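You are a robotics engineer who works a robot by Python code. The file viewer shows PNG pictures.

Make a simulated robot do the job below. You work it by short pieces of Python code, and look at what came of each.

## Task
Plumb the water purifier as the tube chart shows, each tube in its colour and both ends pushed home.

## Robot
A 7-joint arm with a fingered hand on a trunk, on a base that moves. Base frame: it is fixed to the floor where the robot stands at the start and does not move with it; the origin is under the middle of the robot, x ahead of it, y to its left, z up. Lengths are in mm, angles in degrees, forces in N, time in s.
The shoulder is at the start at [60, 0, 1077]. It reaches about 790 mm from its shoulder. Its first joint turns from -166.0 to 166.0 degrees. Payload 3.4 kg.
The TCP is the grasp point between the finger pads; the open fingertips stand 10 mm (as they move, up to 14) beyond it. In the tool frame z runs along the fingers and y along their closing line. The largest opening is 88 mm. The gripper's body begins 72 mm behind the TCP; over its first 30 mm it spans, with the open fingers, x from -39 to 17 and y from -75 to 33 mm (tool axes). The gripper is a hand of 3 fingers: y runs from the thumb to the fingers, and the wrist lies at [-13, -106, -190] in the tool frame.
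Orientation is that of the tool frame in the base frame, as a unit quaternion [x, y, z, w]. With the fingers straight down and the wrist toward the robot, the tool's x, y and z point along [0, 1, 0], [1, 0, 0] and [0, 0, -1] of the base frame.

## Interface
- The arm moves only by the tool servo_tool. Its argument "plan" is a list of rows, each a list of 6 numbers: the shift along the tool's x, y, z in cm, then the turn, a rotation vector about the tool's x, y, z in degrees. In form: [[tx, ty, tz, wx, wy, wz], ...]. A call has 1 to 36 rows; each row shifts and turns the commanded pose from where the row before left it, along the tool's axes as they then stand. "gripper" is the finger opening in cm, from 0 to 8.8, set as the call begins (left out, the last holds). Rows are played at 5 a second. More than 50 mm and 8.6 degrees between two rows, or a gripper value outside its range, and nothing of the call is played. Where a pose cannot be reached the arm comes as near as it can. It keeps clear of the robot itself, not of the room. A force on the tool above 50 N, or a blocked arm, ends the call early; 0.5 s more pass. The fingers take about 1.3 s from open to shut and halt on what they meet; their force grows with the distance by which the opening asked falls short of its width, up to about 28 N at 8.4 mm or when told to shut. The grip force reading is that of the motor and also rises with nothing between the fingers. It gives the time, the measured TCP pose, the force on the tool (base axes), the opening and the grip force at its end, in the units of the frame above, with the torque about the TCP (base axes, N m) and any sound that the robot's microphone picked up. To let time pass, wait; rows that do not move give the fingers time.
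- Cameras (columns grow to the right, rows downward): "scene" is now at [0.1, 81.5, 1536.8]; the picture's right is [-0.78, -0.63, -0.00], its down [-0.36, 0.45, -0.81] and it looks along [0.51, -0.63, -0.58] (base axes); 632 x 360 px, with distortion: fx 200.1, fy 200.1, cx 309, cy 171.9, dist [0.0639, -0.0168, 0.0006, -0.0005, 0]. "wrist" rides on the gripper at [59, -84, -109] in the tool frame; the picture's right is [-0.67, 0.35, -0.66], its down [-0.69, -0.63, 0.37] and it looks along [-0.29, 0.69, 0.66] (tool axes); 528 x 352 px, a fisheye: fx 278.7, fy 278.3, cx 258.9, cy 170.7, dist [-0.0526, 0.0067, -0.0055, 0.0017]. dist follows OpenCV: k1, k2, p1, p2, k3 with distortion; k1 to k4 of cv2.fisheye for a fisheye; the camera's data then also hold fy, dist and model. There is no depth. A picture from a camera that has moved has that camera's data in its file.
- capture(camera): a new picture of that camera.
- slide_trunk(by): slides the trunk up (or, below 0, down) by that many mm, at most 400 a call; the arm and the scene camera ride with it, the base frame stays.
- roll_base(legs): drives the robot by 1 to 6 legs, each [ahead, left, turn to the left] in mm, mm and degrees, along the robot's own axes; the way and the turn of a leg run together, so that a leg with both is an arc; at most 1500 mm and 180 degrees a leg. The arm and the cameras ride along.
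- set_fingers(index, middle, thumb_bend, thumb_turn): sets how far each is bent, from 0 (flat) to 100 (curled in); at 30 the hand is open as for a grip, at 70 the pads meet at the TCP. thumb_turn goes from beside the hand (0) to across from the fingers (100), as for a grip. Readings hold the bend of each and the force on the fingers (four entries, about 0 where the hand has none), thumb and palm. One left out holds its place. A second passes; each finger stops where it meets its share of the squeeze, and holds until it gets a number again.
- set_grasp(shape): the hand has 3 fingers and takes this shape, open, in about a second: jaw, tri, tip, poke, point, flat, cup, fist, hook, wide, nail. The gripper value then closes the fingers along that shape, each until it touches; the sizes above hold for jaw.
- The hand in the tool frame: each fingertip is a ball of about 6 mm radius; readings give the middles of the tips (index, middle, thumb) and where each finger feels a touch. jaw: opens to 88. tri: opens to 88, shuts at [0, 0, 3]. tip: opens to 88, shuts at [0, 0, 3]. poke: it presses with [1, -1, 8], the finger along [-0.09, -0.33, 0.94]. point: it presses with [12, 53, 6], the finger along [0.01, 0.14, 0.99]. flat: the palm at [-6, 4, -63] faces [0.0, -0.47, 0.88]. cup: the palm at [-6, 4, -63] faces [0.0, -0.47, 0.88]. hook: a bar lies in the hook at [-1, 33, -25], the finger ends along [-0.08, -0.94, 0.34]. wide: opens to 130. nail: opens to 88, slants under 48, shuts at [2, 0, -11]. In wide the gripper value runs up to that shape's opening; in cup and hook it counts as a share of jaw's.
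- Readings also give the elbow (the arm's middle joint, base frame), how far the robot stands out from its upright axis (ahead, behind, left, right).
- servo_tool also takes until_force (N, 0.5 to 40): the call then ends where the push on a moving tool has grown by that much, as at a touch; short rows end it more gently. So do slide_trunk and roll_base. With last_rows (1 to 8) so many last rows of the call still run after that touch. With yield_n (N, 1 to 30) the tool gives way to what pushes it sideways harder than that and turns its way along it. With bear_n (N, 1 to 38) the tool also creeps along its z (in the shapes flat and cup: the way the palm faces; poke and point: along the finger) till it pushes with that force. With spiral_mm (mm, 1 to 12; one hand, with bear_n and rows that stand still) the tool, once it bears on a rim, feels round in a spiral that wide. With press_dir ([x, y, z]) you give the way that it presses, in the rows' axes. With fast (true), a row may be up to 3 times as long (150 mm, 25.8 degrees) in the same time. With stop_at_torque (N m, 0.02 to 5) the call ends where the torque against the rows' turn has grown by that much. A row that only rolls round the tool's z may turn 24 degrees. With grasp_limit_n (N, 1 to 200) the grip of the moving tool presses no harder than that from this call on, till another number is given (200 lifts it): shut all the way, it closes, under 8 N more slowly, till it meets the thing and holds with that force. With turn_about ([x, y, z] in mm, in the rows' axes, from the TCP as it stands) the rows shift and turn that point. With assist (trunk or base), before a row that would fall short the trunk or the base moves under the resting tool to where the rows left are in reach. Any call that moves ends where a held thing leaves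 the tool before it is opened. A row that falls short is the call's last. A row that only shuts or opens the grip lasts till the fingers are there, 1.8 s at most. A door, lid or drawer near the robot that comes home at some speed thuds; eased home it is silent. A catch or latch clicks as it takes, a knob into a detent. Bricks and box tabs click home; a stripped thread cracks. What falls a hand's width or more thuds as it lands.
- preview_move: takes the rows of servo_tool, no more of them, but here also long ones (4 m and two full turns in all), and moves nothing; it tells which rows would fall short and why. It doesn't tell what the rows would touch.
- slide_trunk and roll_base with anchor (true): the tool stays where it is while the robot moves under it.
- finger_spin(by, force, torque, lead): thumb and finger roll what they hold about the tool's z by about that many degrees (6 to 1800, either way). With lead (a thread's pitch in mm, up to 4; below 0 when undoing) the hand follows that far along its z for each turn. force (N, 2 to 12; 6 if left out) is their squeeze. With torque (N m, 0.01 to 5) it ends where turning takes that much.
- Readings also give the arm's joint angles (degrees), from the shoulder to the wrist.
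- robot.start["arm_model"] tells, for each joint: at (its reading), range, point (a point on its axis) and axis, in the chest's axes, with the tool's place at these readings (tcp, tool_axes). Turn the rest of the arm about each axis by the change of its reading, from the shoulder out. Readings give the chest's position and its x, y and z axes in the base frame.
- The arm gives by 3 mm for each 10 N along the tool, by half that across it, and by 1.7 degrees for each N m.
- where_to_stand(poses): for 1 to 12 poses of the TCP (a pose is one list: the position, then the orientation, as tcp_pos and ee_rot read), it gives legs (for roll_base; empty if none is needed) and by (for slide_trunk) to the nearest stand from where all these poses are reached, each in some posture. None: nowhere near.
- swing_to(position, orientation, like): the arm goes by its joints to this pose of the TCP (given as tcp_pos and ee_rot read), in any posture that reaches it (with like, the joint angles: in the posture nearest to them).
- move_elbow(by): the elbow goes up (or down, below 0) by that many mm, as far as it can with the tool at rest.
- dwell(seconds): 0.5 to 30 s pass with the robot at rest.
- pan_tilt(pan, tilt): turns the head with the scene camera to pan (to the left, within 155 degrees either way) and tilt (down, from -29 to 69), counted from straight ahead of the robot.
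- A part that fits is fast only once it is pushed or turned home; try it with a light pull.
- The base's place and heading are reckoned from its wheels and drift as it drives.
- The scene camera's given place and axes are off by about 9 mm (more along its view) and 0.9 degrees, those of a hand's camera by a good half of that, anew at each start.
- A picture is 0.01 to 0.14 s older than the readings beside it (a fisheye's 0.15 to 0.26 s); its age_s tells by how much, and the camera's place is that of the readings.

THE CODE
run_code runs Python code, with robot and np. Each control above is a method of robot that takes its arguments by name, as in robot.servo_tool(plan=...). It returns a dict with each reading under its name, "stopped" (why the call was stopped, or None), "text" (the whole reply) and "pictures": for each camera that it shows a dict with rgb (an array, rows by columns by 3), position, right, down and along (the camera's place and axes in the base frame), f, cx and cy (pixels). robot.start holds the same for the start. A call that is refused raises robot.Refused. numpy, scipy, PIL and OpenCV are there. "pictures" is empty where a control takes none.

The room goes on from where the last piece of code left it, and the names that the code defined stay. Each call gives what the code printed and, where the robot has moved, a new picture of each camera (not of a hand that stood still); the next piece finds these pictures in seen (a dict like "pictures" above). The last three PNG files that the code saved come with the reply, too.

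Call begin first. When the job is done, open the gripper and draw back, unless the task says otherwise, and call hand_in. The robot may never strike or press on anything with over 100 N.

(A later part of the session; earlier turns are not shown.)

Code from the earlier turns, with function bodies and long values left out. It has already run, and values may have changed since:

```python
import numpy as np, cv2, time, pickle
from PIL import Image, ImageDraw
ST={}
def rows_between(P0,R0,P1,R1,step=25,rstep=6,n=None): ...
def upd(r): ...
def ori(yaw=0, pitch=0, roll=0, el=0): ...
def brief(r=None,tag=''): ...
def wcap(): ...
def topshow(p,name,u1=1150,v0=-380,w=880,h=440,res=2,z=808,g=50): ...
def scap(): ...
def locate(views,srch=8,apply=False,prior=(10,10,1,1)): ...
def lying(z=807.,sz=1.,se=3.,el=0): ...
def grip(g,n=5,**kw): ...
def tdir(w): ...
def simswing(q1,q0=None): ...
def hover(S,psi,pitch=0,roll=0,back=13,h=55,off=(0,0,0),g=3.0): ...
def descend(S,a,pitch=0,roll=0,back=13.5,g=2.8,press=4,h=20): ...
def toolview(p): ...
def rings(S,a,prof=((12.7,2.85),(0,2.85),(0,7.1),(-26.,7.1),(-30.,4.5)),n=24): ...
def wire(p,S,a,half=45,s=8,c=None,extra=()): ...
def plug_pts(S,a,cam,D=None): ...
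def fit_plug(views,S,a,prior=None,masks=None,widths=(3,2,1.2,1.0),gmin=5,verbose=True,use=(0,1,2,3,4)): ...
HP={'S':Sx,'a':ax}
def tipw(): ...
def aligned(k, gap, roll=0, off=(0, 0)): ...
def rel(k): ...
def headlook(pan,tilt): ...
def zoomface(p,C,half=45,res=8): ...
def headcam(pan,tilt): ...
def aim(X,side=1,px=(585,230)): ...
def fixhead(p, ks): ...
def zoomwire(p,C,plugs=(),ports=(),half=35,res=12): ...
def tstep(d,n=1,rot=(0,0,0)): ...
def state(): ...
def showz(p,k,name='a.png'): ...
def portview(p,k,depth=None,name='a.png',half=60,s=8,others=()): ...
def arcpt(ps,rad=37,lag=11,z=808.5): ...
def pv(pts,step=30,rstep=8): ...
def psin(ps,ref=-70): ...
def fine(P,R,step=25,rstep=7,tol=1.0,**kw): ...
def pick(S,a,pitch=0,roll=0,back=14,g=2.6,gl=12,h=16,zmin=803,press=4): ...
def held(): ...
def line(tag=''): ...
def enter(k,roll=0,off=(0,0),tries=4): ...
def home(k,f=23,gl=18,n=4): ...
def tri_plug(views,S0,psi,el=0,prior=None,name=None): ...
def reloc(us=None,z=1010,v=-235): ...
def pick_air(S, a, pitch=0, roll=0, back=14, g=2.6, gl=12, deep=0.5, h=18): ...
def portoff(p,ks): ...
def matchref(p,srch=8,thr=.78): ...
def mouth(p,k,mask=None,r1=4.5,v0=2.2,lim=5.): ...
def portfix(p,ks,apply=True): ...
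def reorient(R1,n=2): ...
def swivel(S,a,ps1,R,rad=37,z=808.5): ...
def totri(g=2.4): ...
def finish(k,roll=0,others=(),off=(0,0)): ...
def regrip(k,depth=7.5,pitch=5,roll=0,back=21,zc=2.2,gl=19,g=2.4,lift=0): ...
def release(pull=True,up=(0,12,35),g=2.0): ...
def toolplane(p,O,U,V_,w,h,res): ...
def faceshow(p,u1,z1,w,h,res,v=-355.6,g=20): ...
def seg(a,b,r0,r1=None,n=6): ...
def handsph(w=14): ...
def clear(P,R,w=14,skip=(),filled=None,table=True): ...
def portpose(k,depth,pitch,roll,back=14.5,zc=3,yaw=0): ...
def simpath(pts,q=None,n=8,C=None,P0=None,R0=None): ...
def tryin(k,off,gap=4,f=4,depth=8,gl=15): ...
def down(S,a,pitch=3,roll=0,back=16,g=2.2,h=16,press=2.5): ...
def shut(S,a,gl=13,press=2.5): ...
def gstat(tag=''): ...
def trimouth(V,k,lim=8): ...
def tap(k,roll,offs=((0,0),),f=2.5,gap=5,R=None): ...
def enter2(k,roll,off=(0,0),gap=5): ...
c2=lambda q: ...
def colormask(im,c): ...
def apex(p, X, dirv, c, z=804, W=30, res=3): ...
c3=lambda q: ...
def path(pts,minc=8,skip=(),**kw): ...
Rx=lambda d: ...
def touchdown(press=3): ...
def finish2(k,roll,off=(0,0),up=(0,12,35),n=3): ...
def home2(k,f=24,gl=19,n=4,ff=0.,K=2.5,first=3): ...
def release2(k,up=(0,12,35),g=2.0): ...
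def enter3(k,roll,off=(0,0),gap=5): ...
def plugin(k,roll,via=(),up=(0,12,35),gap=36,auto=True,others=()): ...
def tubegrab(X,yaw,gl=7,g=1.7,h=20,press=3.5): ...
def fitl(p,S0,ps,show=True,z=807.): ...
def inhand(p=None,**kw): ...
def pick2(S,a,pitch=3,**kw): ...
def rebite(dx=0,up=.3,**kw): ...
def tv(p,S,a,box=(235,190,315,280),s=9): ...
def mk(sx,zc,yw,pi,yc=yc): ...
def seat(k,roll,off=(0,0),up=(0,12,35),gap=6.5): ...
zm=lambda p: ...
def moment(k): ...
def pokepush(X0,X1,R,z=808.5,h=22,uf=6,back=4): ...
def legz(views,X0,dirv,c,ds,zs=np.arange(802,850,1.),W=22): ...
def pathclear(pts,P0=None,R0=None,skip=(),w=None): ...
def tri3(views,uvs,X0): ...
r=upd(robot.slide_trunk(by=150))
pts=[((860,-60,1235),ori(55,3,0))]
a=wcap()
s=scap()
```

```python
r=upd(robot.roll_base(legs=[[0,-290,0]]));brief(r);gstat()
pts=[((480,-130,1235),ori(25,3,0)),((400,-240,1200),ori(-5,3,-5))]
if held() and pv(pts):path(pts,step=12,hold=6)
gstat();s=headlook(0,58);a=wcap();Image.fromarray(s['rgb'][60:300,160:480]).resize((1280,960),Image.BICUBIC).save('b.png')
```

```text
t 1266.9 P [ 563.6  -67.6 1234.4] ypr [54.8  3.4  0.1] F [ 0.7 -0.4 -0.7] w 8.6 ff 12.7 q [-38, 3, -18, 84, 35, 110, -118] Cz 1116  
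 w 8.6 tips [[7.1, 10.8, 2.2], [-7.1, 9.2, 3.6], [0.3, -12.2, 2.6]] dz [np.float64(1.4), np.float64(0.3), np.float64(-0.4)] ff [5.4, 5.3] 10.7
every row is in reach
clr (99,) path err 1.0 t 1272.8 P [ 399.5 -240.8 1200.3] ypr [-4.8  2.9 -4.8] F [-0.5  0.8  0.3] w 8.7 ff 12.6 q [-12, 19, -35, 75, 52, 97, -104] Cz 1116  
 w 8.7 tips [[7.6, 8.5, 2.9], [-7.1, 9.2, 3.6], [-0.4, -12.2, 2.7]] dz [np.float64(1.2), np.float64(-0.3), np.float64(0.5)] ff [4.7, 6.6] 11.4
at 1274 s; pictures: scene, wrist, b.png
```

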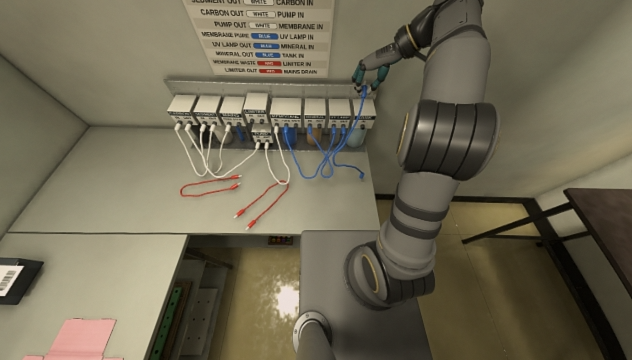

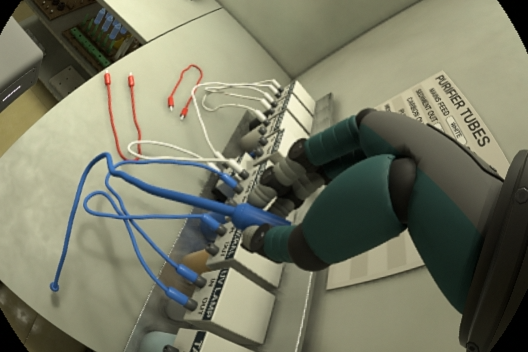

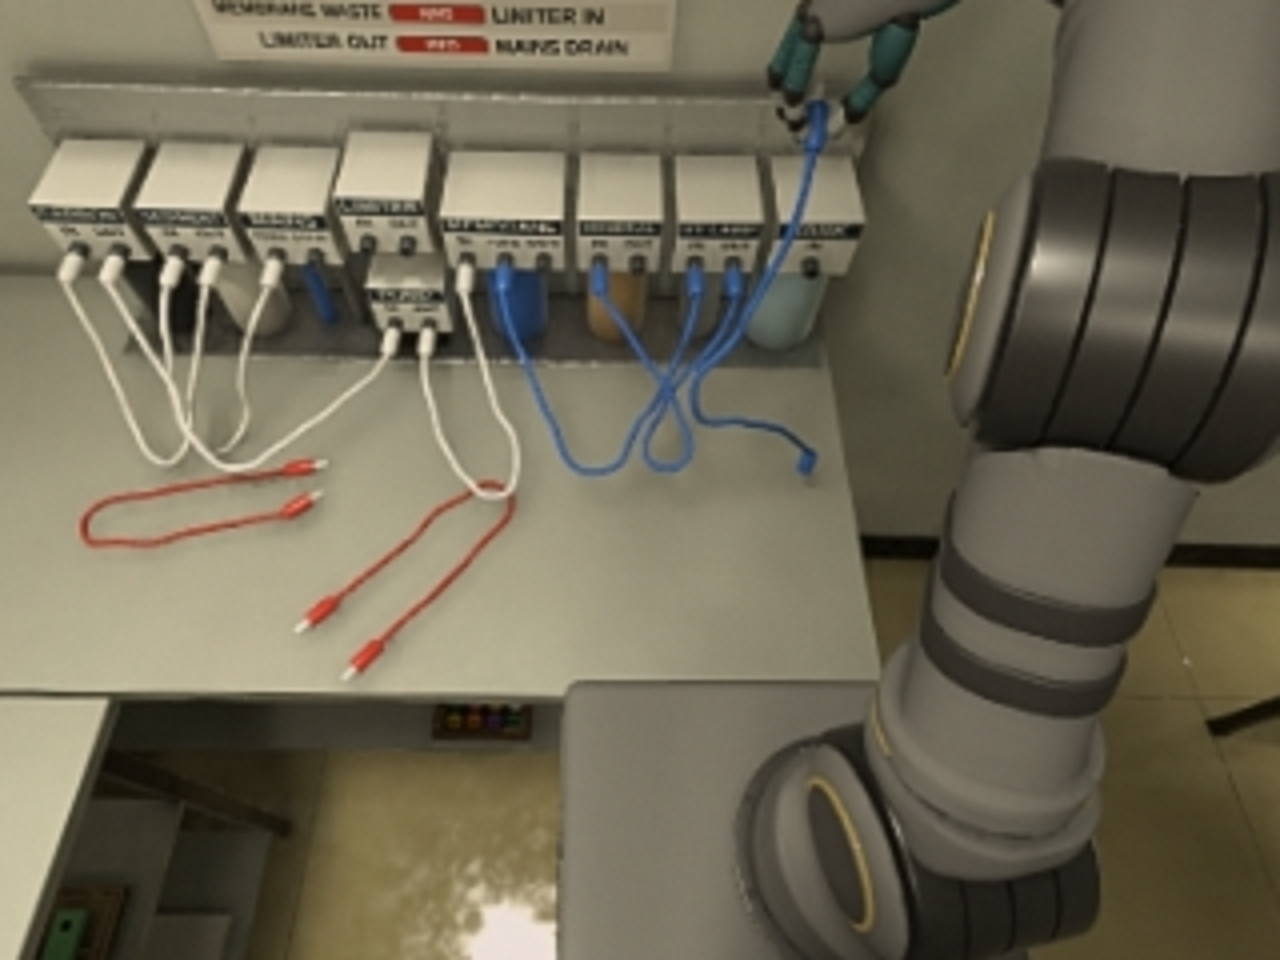

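```python
pts=[((410,-290,1185),ori(-5,3,-5)),((412,-288,1160),ori(-5,3,-5)),((450,-240,1115),ori(-10,3,-8)),((480,-235,1060),ori(-15,3,-13))]
if pv(pts):path(pts,step=9,hold=3)
gstat();s=scap();a=wcap();Image.fromarray(s['rgb'][60:300,160:480]).resize((1280,960),Image.BICUBIC).save('b.png');inhand()
locate([a],10,apply=True,prior=(10,10,.2,1));print(ST['C'])
```

```text
every row is in reach
clr (99,) path err 1.8 t 1280.0 P [ 481.5 -235.9 1060.2] ypr [-15.3   2.9 -12.9] F [-0.4  0.3 -0.6] w 10.2 ff 12.9 q [-21, 16, -30, 108, 66, 66, -116] Cz 1115  
 w 10.2 tips [[7.0, 9.2, 1.6], [-8.0, 10.1, 3.3], [-0.7, -11.2, 2.2]] dz [np.float64(2.2), np.float64(-0.4), np.float64(0.7)] ff [3.5, 7.2] 11.3
inhand S [-12.7  -0.8   4. ] zc 0.9 yaw -0.1 pitch 13.7 grid [  1.  14. -14.] sc 4.00 w 10.2 touch z [3.8, 2.9, 2.9]
   blend yaw -2.5 pitch 10.6 S [-12.7  -1.4   3.3]
locate [68] z [ 2.88  0.62 -0.09  0.13] sd [0.99 0.63 0.19 0.11] at tcp [ 3.97  0.87 -0.09] med 0.18
[ 374.75  234.02 1115.35]
at 1280 s; pictures: scene, wrist, b.png, h.png
```

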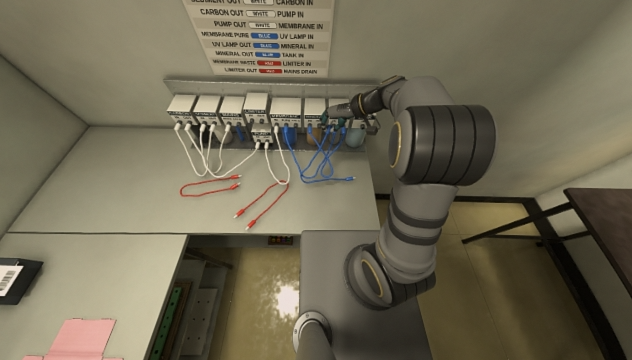

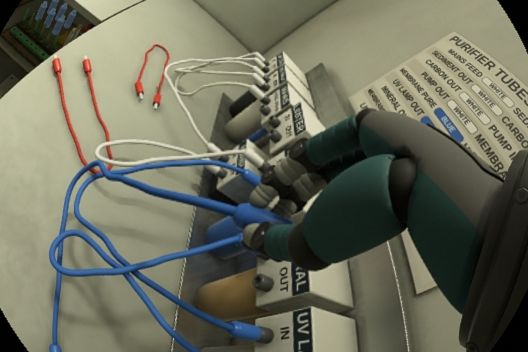

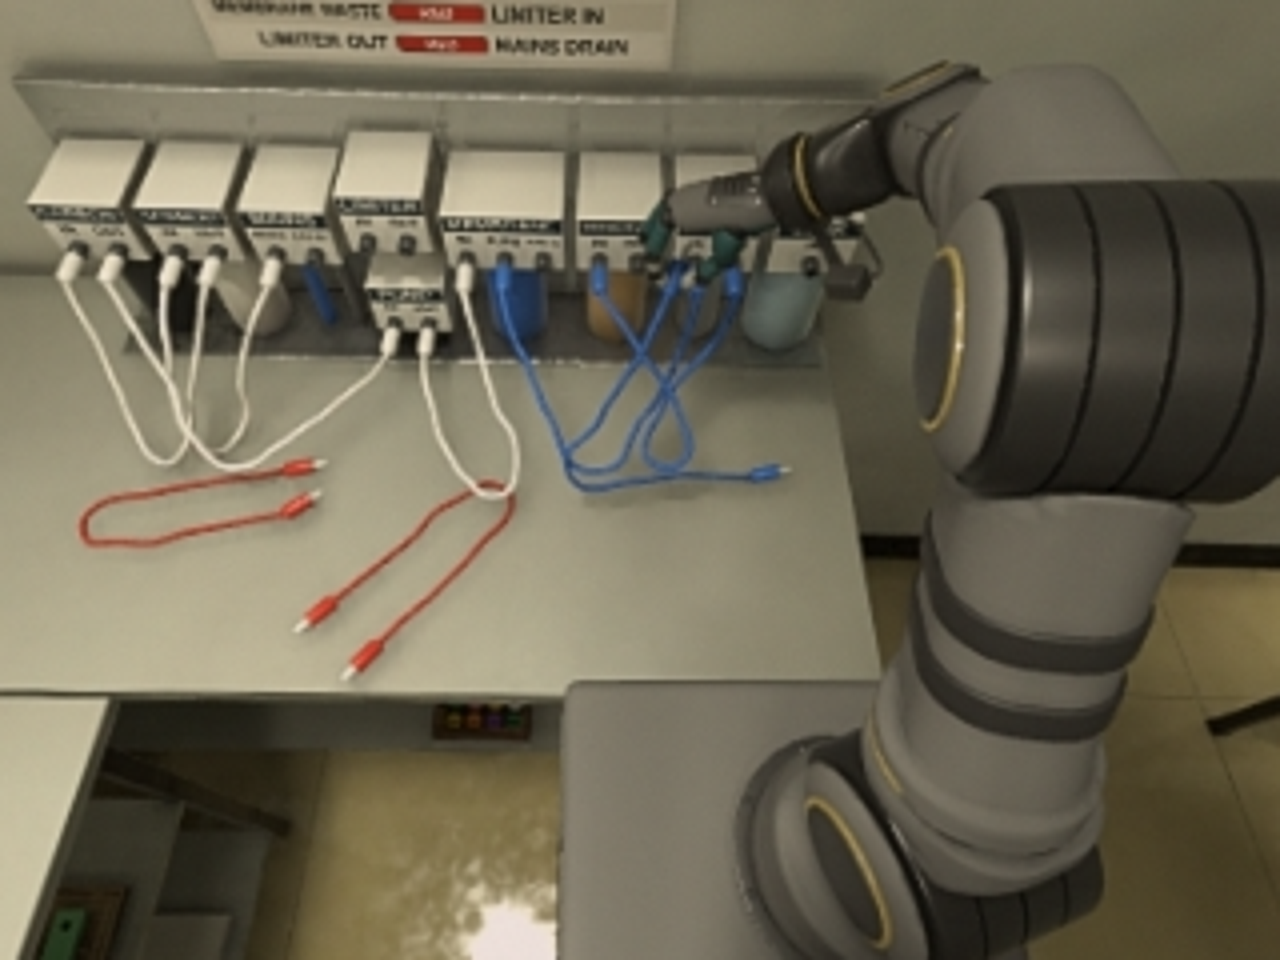

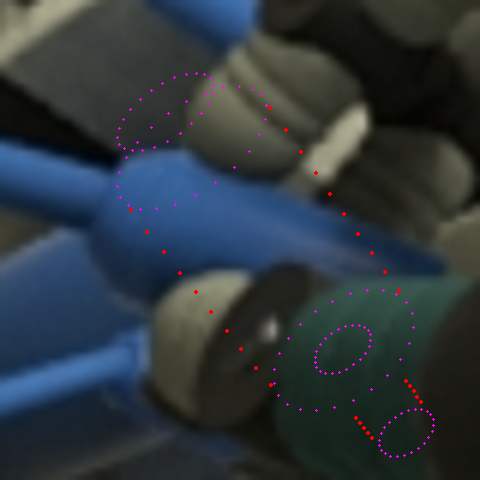

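```python
p=toolview(ST['wrist']);ims=[]
for sx,zc,pi in ((-16,2.5,-15),(-16,2.5,-25),(-16,2.5,-35)):
    S_,a_=mk(sx,zc,0,pi,yc=-.8);ims.append(tv(p,S_,a_,box=(225,185,315,270),s=6))
Image.fromarray(np.hstack(ims)).save('a.png');print(ST['r']['touch'])
topshow(s,'b.png',u1=700,v0=-360,w=450,h=400,res=2.5)
```

```text
[[6.1, 5.8, 3.8], [-8.1, 7.0, 2.9], [-1.4, -6.9, 2.9]]
at 1280 s; pictures: a.png, b.png
```

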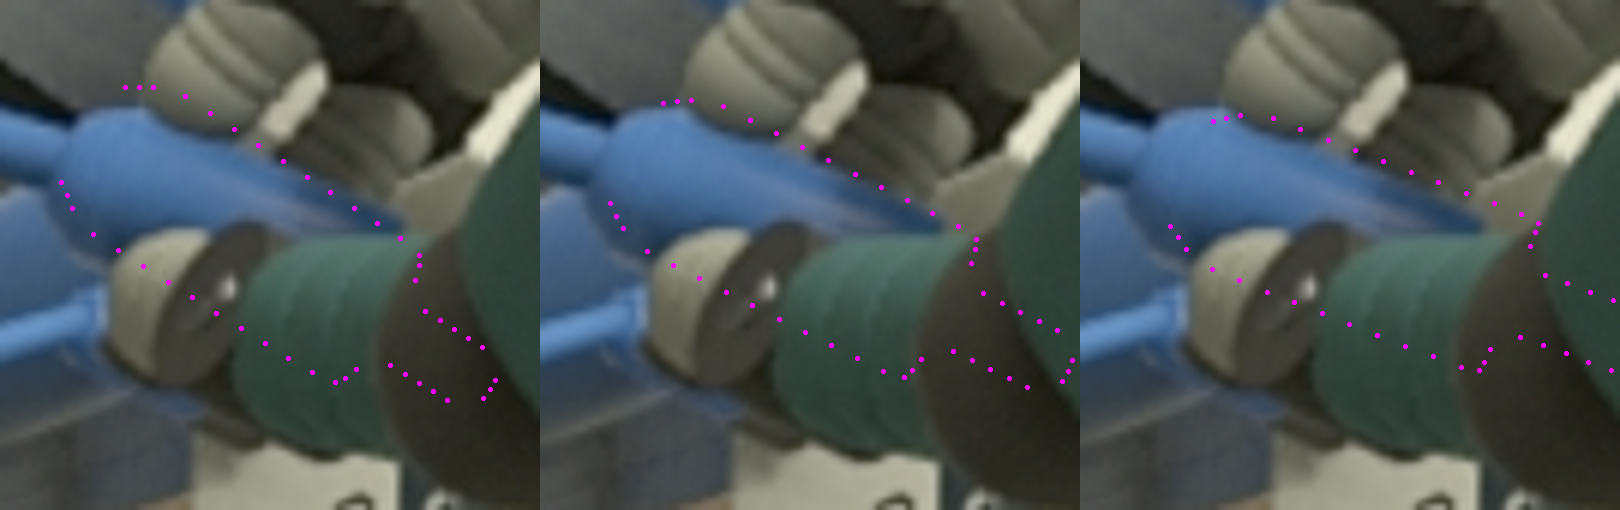

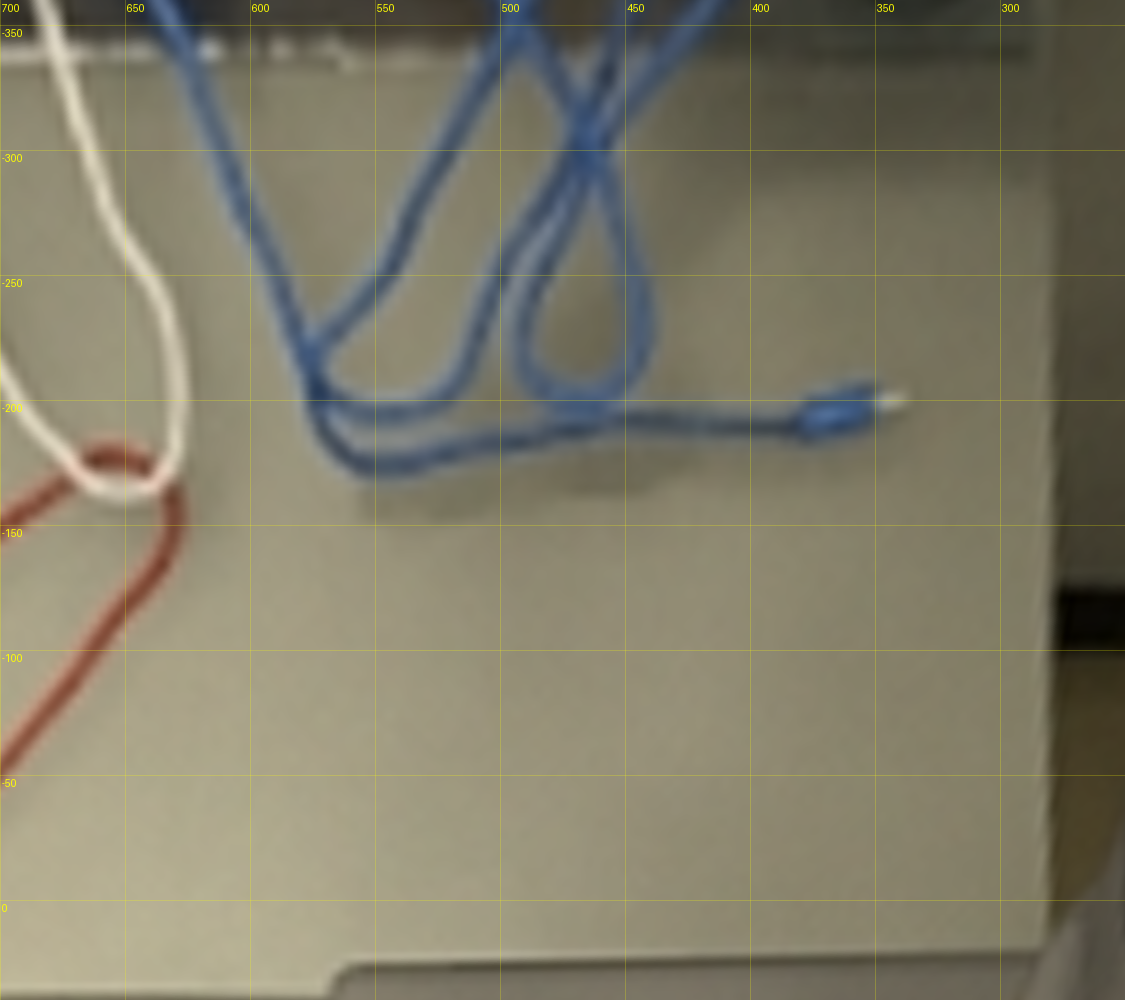

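```python
pts=[((455,-160,1030),ori(-30,0,-5)),((400,-140,930),ori(-55,0,0)),((390,-135,835),ori(-65,0,0))]
if pv(pts+[((390,-135,810),ori(-65,2,0))]):path(pts,step=12,hold=3,grasp_limit_n=15,gripper=0)
gstat();s=scap();Image.fromarray(s['rgb'][60:300,160:480]).resize((1280,960),Image.BICUBIC).save('b.png')
```

```text
every row is in reach
clr (np.float64(87.0), 'table', 'body') path err 2.3 t 1288.3 P [ 392.2 -135.1  834.5] ypr [-65.2  -0.5  -0.1] F [-0.6 -0.1  1.2] w 7.7 ff 11.2 q [-22, 34, -31, 145, 132, 43, -154] Cz 1116  
 w 7.7 tips [[7.1, 7.8, 2.8], [-7.6, 10.9, 3.8], [-0.9, -11.0, 2.2]] dz [np.float64(2.3), np.float64(-0.8), np.float64(0.6)] ff [2.6, 7.9] 9.1
at 1288 s; pictures: scene, wrist, b.png
```

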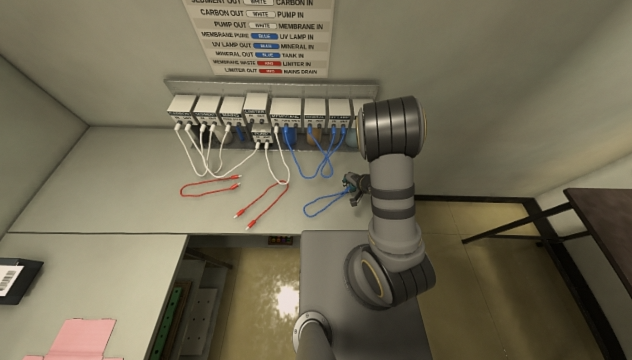

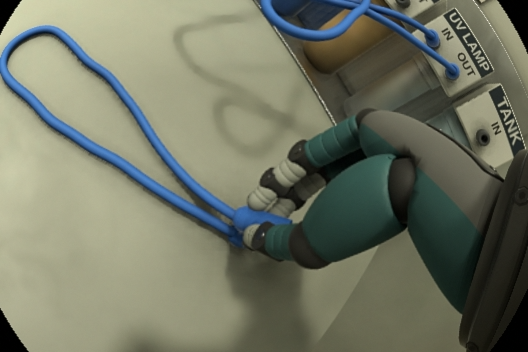

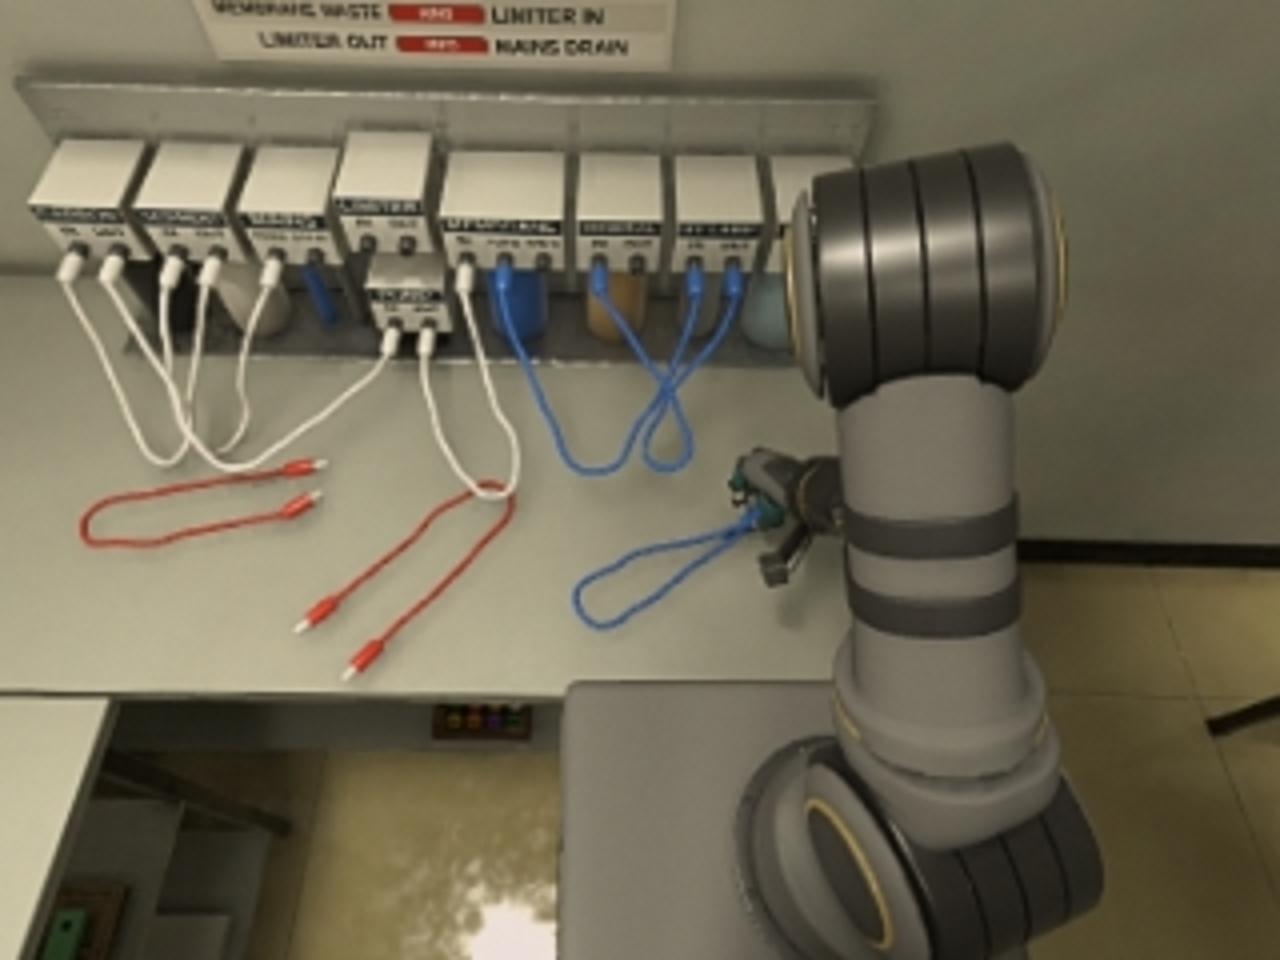

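```python
path([((402,-195,828),ori(-58,0,0))],step=10,hold=3);gstat()
a=wcap();topshow(a,'b.png',u1=620,v0=-260,w=340,h=260,res=3.5,z=806,g=20)
```

```text
clr (np.float64(80.0), 'table', 'body') path err 0.9 t 1290.4 P [ 402.  -195.5  828.7] ypr [-57.8   0.   -0.1] F [0.5 0.7 0.4] w 8.6 ff 10.9 q [-19, 40, -28, 130, 120, 41, -145] Cz 1116  
 w 8.6 tips [[7.1, 7.8, 2.8], [-7.6, 10.9, 3.8], [-0.3, -10.6, 2.1]] dz [np.float64(2.9), np.float64(-1.1), np.float64(0.4)] ff [3.2, 8.0] 9.4
at 1290 s; pictures: scene, wrist, b.png
```

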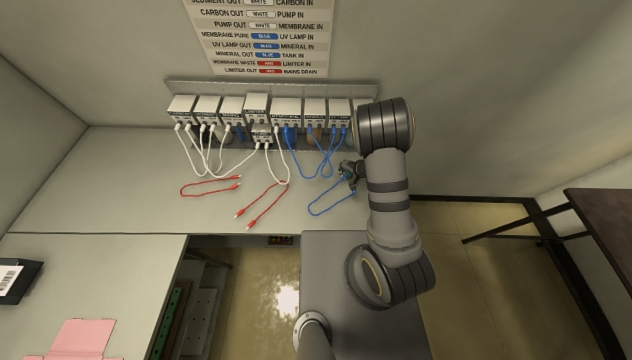

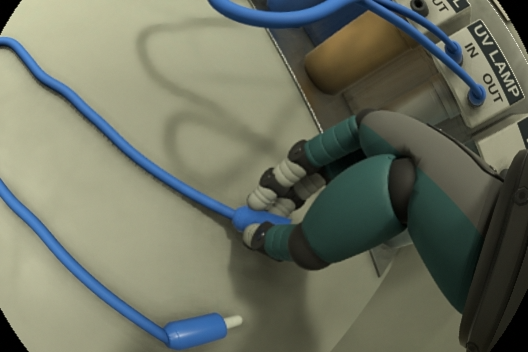

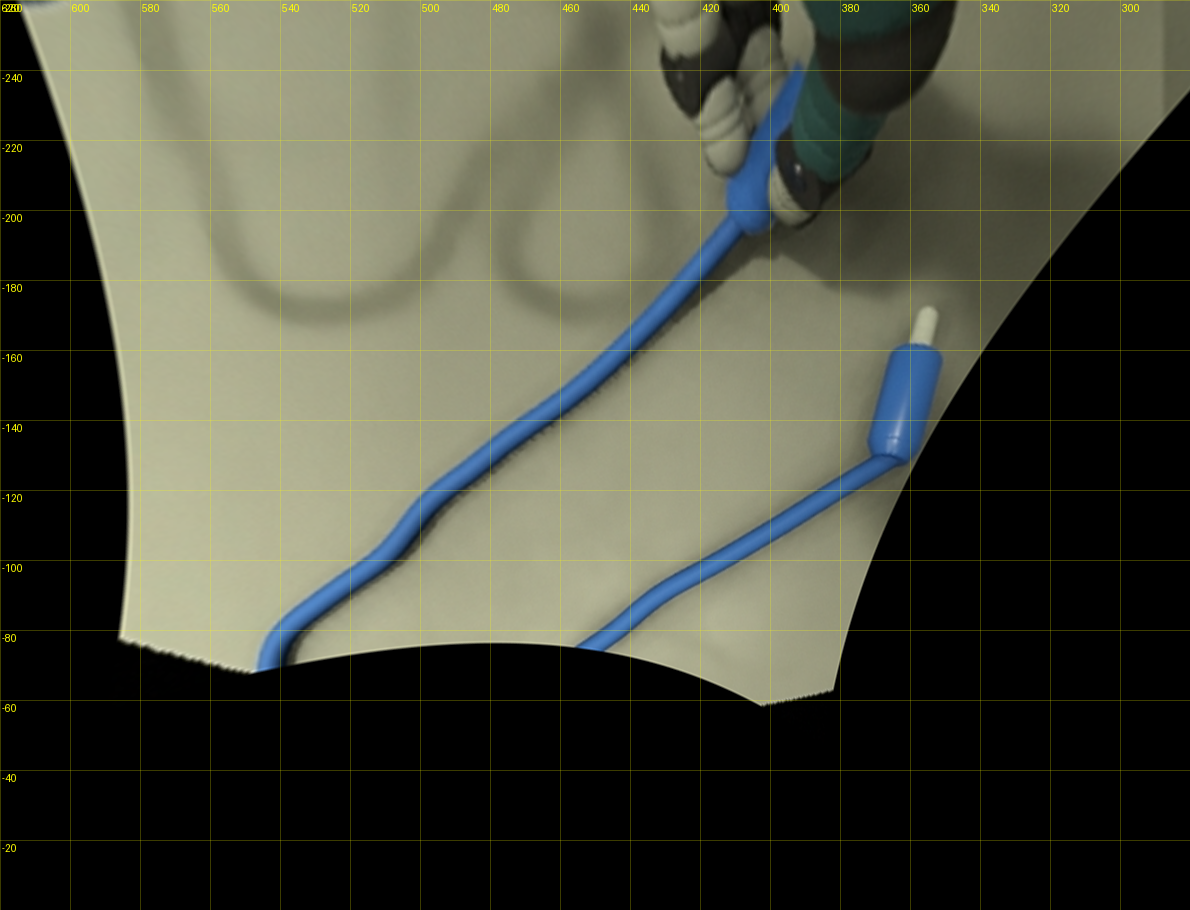

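```python
R=ori(-52,2,0)
r=upd(robot.servo_tool(plan=rows_between(ST['P'],ST['R'],np.array([400,-195,808.]),R,step=3),until_force=4));brief(r);gstat()
r=upd(robot.servo_tool(plan=[[0]*6]*3,gripper=2.1))
path([(ST['P']+[0,0,22],R),((375,-212,850),R)],step=10,hold=3)
a=wcap();topshow(a,'b.png',u1=480,v0=-280,w=200,h=180,res=5,z=807,g=20)
```

```text
t 1292.1 P [ 398.7 -194.2  819.1] ypr [-54.8   1.4  -0.1] F [0.3 0.  1.1] w 8.8 ff 12.4 q [-19, 42, -28, 129, 120, 43, -148] Cz 1116 stopped in row 6: the force on the tool changed by as much as was asked; the commanded pose now lies on the row's line, as far along as the tool got ["stopped in row 6: the force on the tool changed by as much as was asked; the commanded pose now lies on the row's line, as far along as the tool got"]
 w 8.8 tips [[7.1, 7.8, 2.8], [-8.3, 10.4, 4.5], [-0.3, -10.6, 2.1]] dz [np.float64(2.7), np.float64(-1.2), np.float64(1.4)] ff [4.5, 8.0] 10.5
clr (77.8, 'UV_OUT', 'palm') path err 1.6 t 1295.7 P [ 375.6 -212.2  848.5] ypr [-52.1   2.2  -0.2] F [-0.6  0.4 -0.7] w 22.3 ff 0.0 q [-16, 38, -32, 126, 107, 43, -141] Cz 1116
at 1296 s; pictures: scene, wrist, b.png
```

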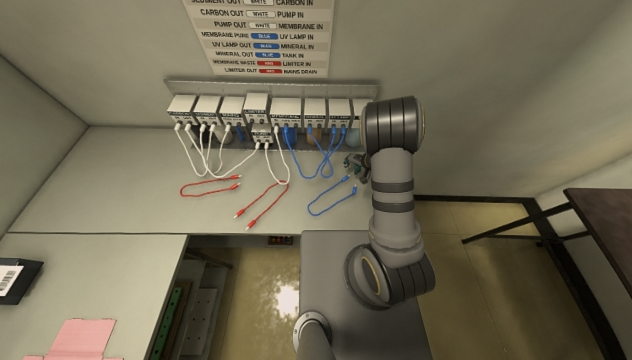

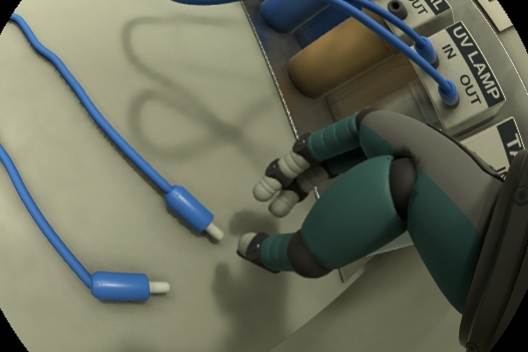

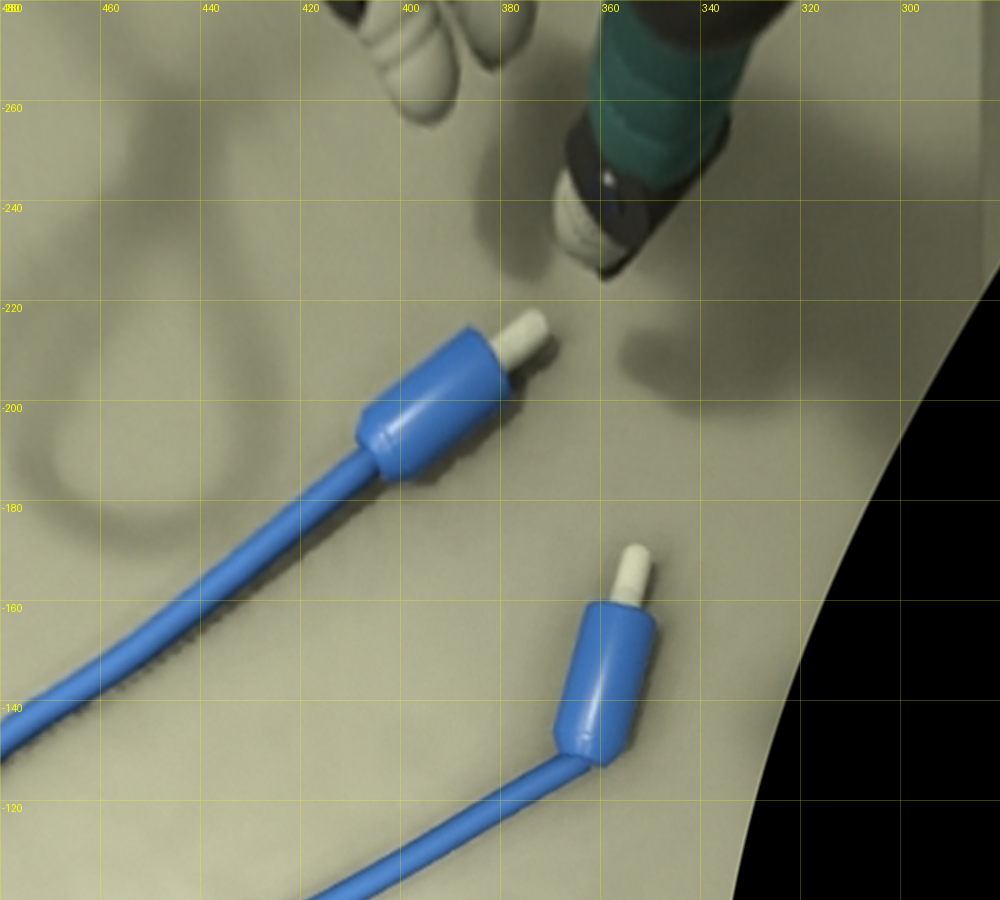

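```python
S,av=fitl(a,(381.5,-208),-52)
if np.linalg.norm(S[:2]-[381.5,-208])<2:
    ok=pick2(S,av,pitch=4,back=19);print(ok)
    Image.fromarray(tv(toolview(ST['wrist']),HP['S'],HP['a'])).save('a.png')
```

```text
fit S [ 382.15 -207.75  806.95] a [-0.791, -0.611, 0.003] psi,el [-52.3   0.2] n [[20, 10, 6, 3, 0]] rms 0.85
touch z 811.9 [-0.2 -1.1  2.8] [2.9, 0.0, 0.1, 0.0, 0.0, 0.0] [[10.4, 17.0, 10.6], None, None]
plug in tool [-18.5  -2.2   6.4]
shut t 1302.6 P [ 398.4 -197.7  811.2] ypr [-52.1   4.4  -0.2] F [-0.  -0.6  0.5] w 11.0 ff 12.9 q [-20, 44, -28, 129, 124, 43, -154] Cz 1116  
 w 11.0 tips [[6.8, 10.0, 3.5], [-6.6, 9.8, 3.1], [0.3, -13.7, 2.1]] dz [np.float64(-1.1), np.float64(-0.1), np.float64(1.3)] ff [4.7, 6.9] 11.5
pred [-16.5  -1.9   4.4]
inhand S [-17.   -2.1   4.2] zc 2.1 yaw 0.3 pitch 7.1 grid [  2.5  10.  -17. ] sc 4.79 w 11.0 touch z [1.4, 3.4, 3.1]
   blend yaw -2.5 pitch 3.4 S [-17.   -2.9   3.1]
 w 11.0 tips [[6.6, 10.2, 3.1], [-7.8, 8.6, 3.1], [0.3, -13.7, 2.1]] dz [np.float64(-1.7), np.float64(0.3), np.float64(1.0)] ff [5.5, 6.0] 11.4
True
at 1304 s; pictures: scene, wrist, f.png, h.png, a.png
```

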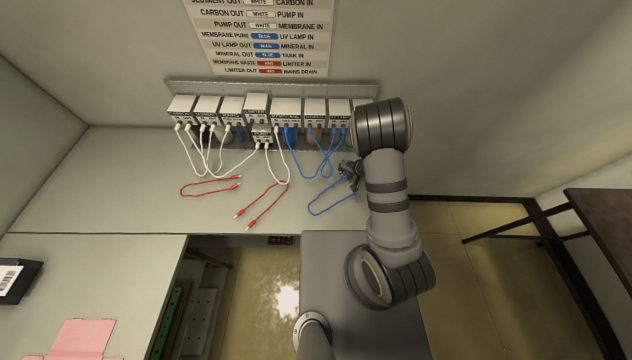

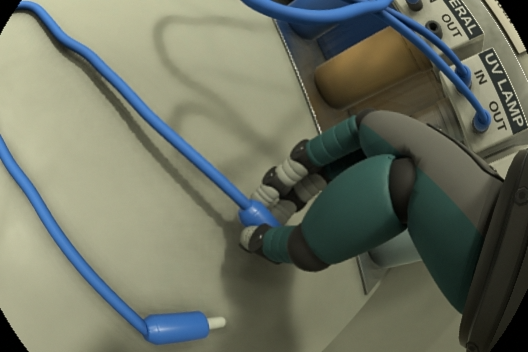

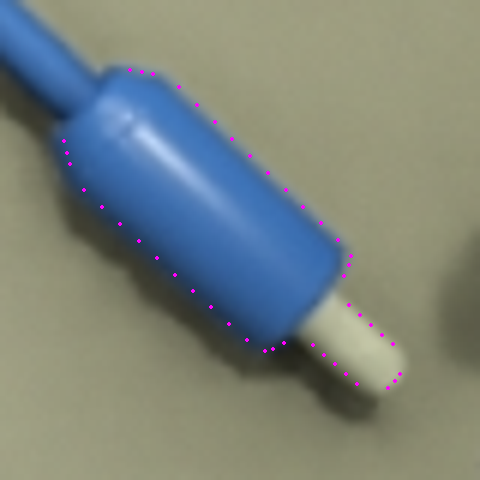

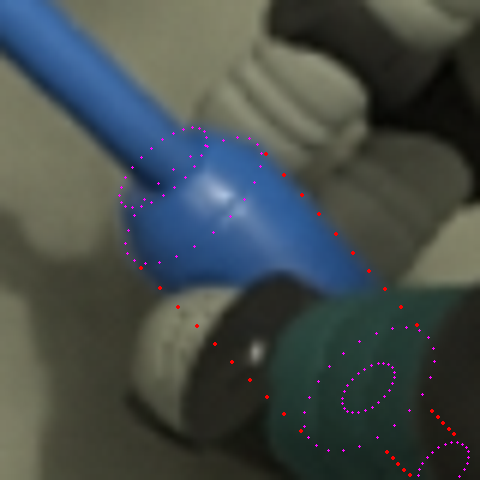

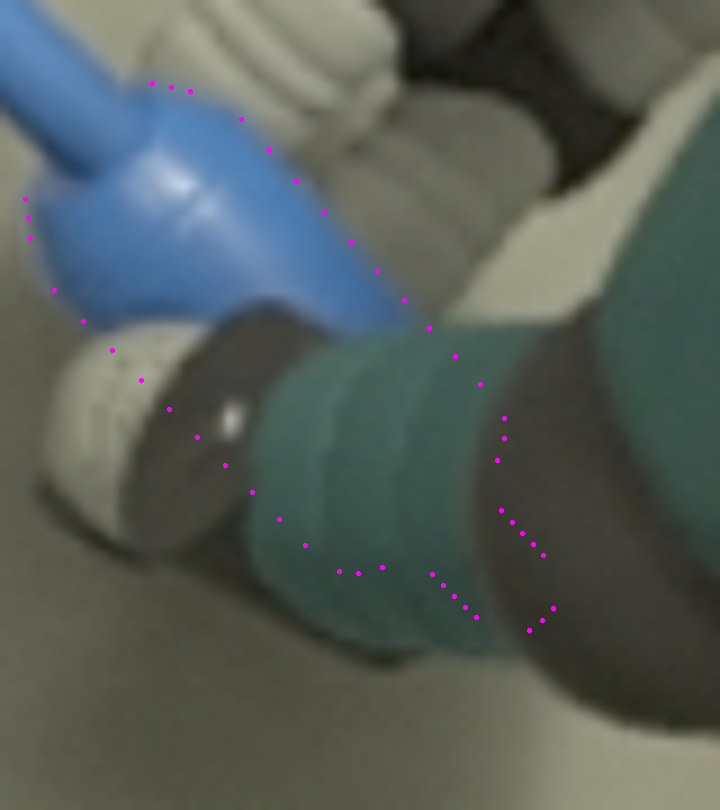

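```python
pts=[((385,-150,850),ori(-45,3,0)),((385,-155,960),ori(-35,3,-5)),((440,-200,1000),ori(-20,3,-10)),((500,-255,995),ori(-5,3,-13))]
if pv(pts):path(pts,step=14,hold=3)
gstat();VV=[wcap()];inhand();portfix(VV[-1],['MIN_OUT'],apply=False)
for P,R in (((520,-275,990),ori(0,3,-13)),((508,-272,978),ori(0,3,-13))):
    path([(P,R)],step=10,hold=3);VV.append(wcap());inhand();portfix(VV[-1],['MIN_OUT'],apply=False)
Image.fromarray(np.hstack([portview(v,'MIN_OUT',None,name=None,half=70,s=4,others=('UV_IN',)) for v in VV])).save('a.png')
locate(VV,6,apply=False,prior=(5,5,1.5,.5))
s=scap();Image.fromarray(s['rgb'][60:300,160:480]).resize((1280,960),Image.BICUBIC).save('b.png')
```

```text
every row is in reach
clr (57.4, 'MIN_IN', 'finger') path err 2.0 t 1309.1 P [ 498.1 -255.5  994.4] ypr [ -5.3   2.9 -13.1] F [-0.4  0.2  0.2] w 9.3 ff 12.8 q [-20, 33, -31, 100, 73, 74, -129] Cz 1115  
 w 9.3 tips [[8.0, 10.3, 3.5], [-7.1, 9.7, 3.9], [-1.1, -13.2, 2.7]] dz [np.float64(-0.1), np.float64(-1.0), np.float64(0.3)] ff [4.9, 7.0] 11.9
inhand S [-17.9  -1.5   1.8] zc 2.7 yaw 0.3 pitch -3.0 grid [  3.25   0.   -18.  ] sc 5.39 w 9.3 touch z [3.4, 2.9, 3.0]
   blend yaw 0.8 pitch -2.3 S [-17.9  -1.3   2. ]
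portfix [('MIN_OUT', 0.8, [1.2, -1.8])] -> [-0.2  1.9 -0.2]
clr (31.5, 'MIN_IN', 'finger') path err 0.7 t 1311.2 P [ 520.4 -275.4  990.4] ypr [  0.    3.3 -13.4] F [-0.1  0.4 -0.7] w 8.9 ff 12.9 q [-19, 39, -28, 90, 72, 76, -127] Cz 1115  
inhand S [-16.9  -1.3   2.8] zc 3.0 yaw -0.1 pitch -0.9 grid [  3.25  -2.   -17.  ] sc 5.05 w 8.9 touch z [3.1, 2.7, 2.6]
   blend yaw 0.7 pitch 0.2 S [-16.9  -1.1   3.1]
portfix [('MIN_OUT', 0.64, [2.8, -1.8])] -> [ 1.2  1.9 -0.1]
clr (32.0, 'MIN_IN', 'finger') path err 1.0 t 1312.9 P [ 507.8 -272.4  977.1] ypr [  0.4   2.6 -12.7] F [ 0.1 -0.1 -0.6] w 9.0 ff 13.4 q [-18, 40, -28, 91, 72, 77, -129] Cz 1115  
inhand S [-17.2  -1.5   3.2] zc 2.8 yaw -0.1 pitch 1.1 grid [  2.5   2.  -18. ] sc 5.14 w 9.0 touch z [2.9, 2.8, 3.5]
   blend yaw 0.1 pitch 1.4 S [-17.2  -1.4   3.3]
portfix [('MIN_OUT', 0.75, [2.0, 0.0])] -> [1.8 0.2 0.1]
locate [55, 41, 48] z [-0.64 -1.23 -0.15 -0.05] sd [0.6  0.42 0.36 0.07] at tcp [-1.09 -1.35 -0.15] med 0.16
at 1315 s; pictures: scene, wrist, h.png, a.png, b.png
```

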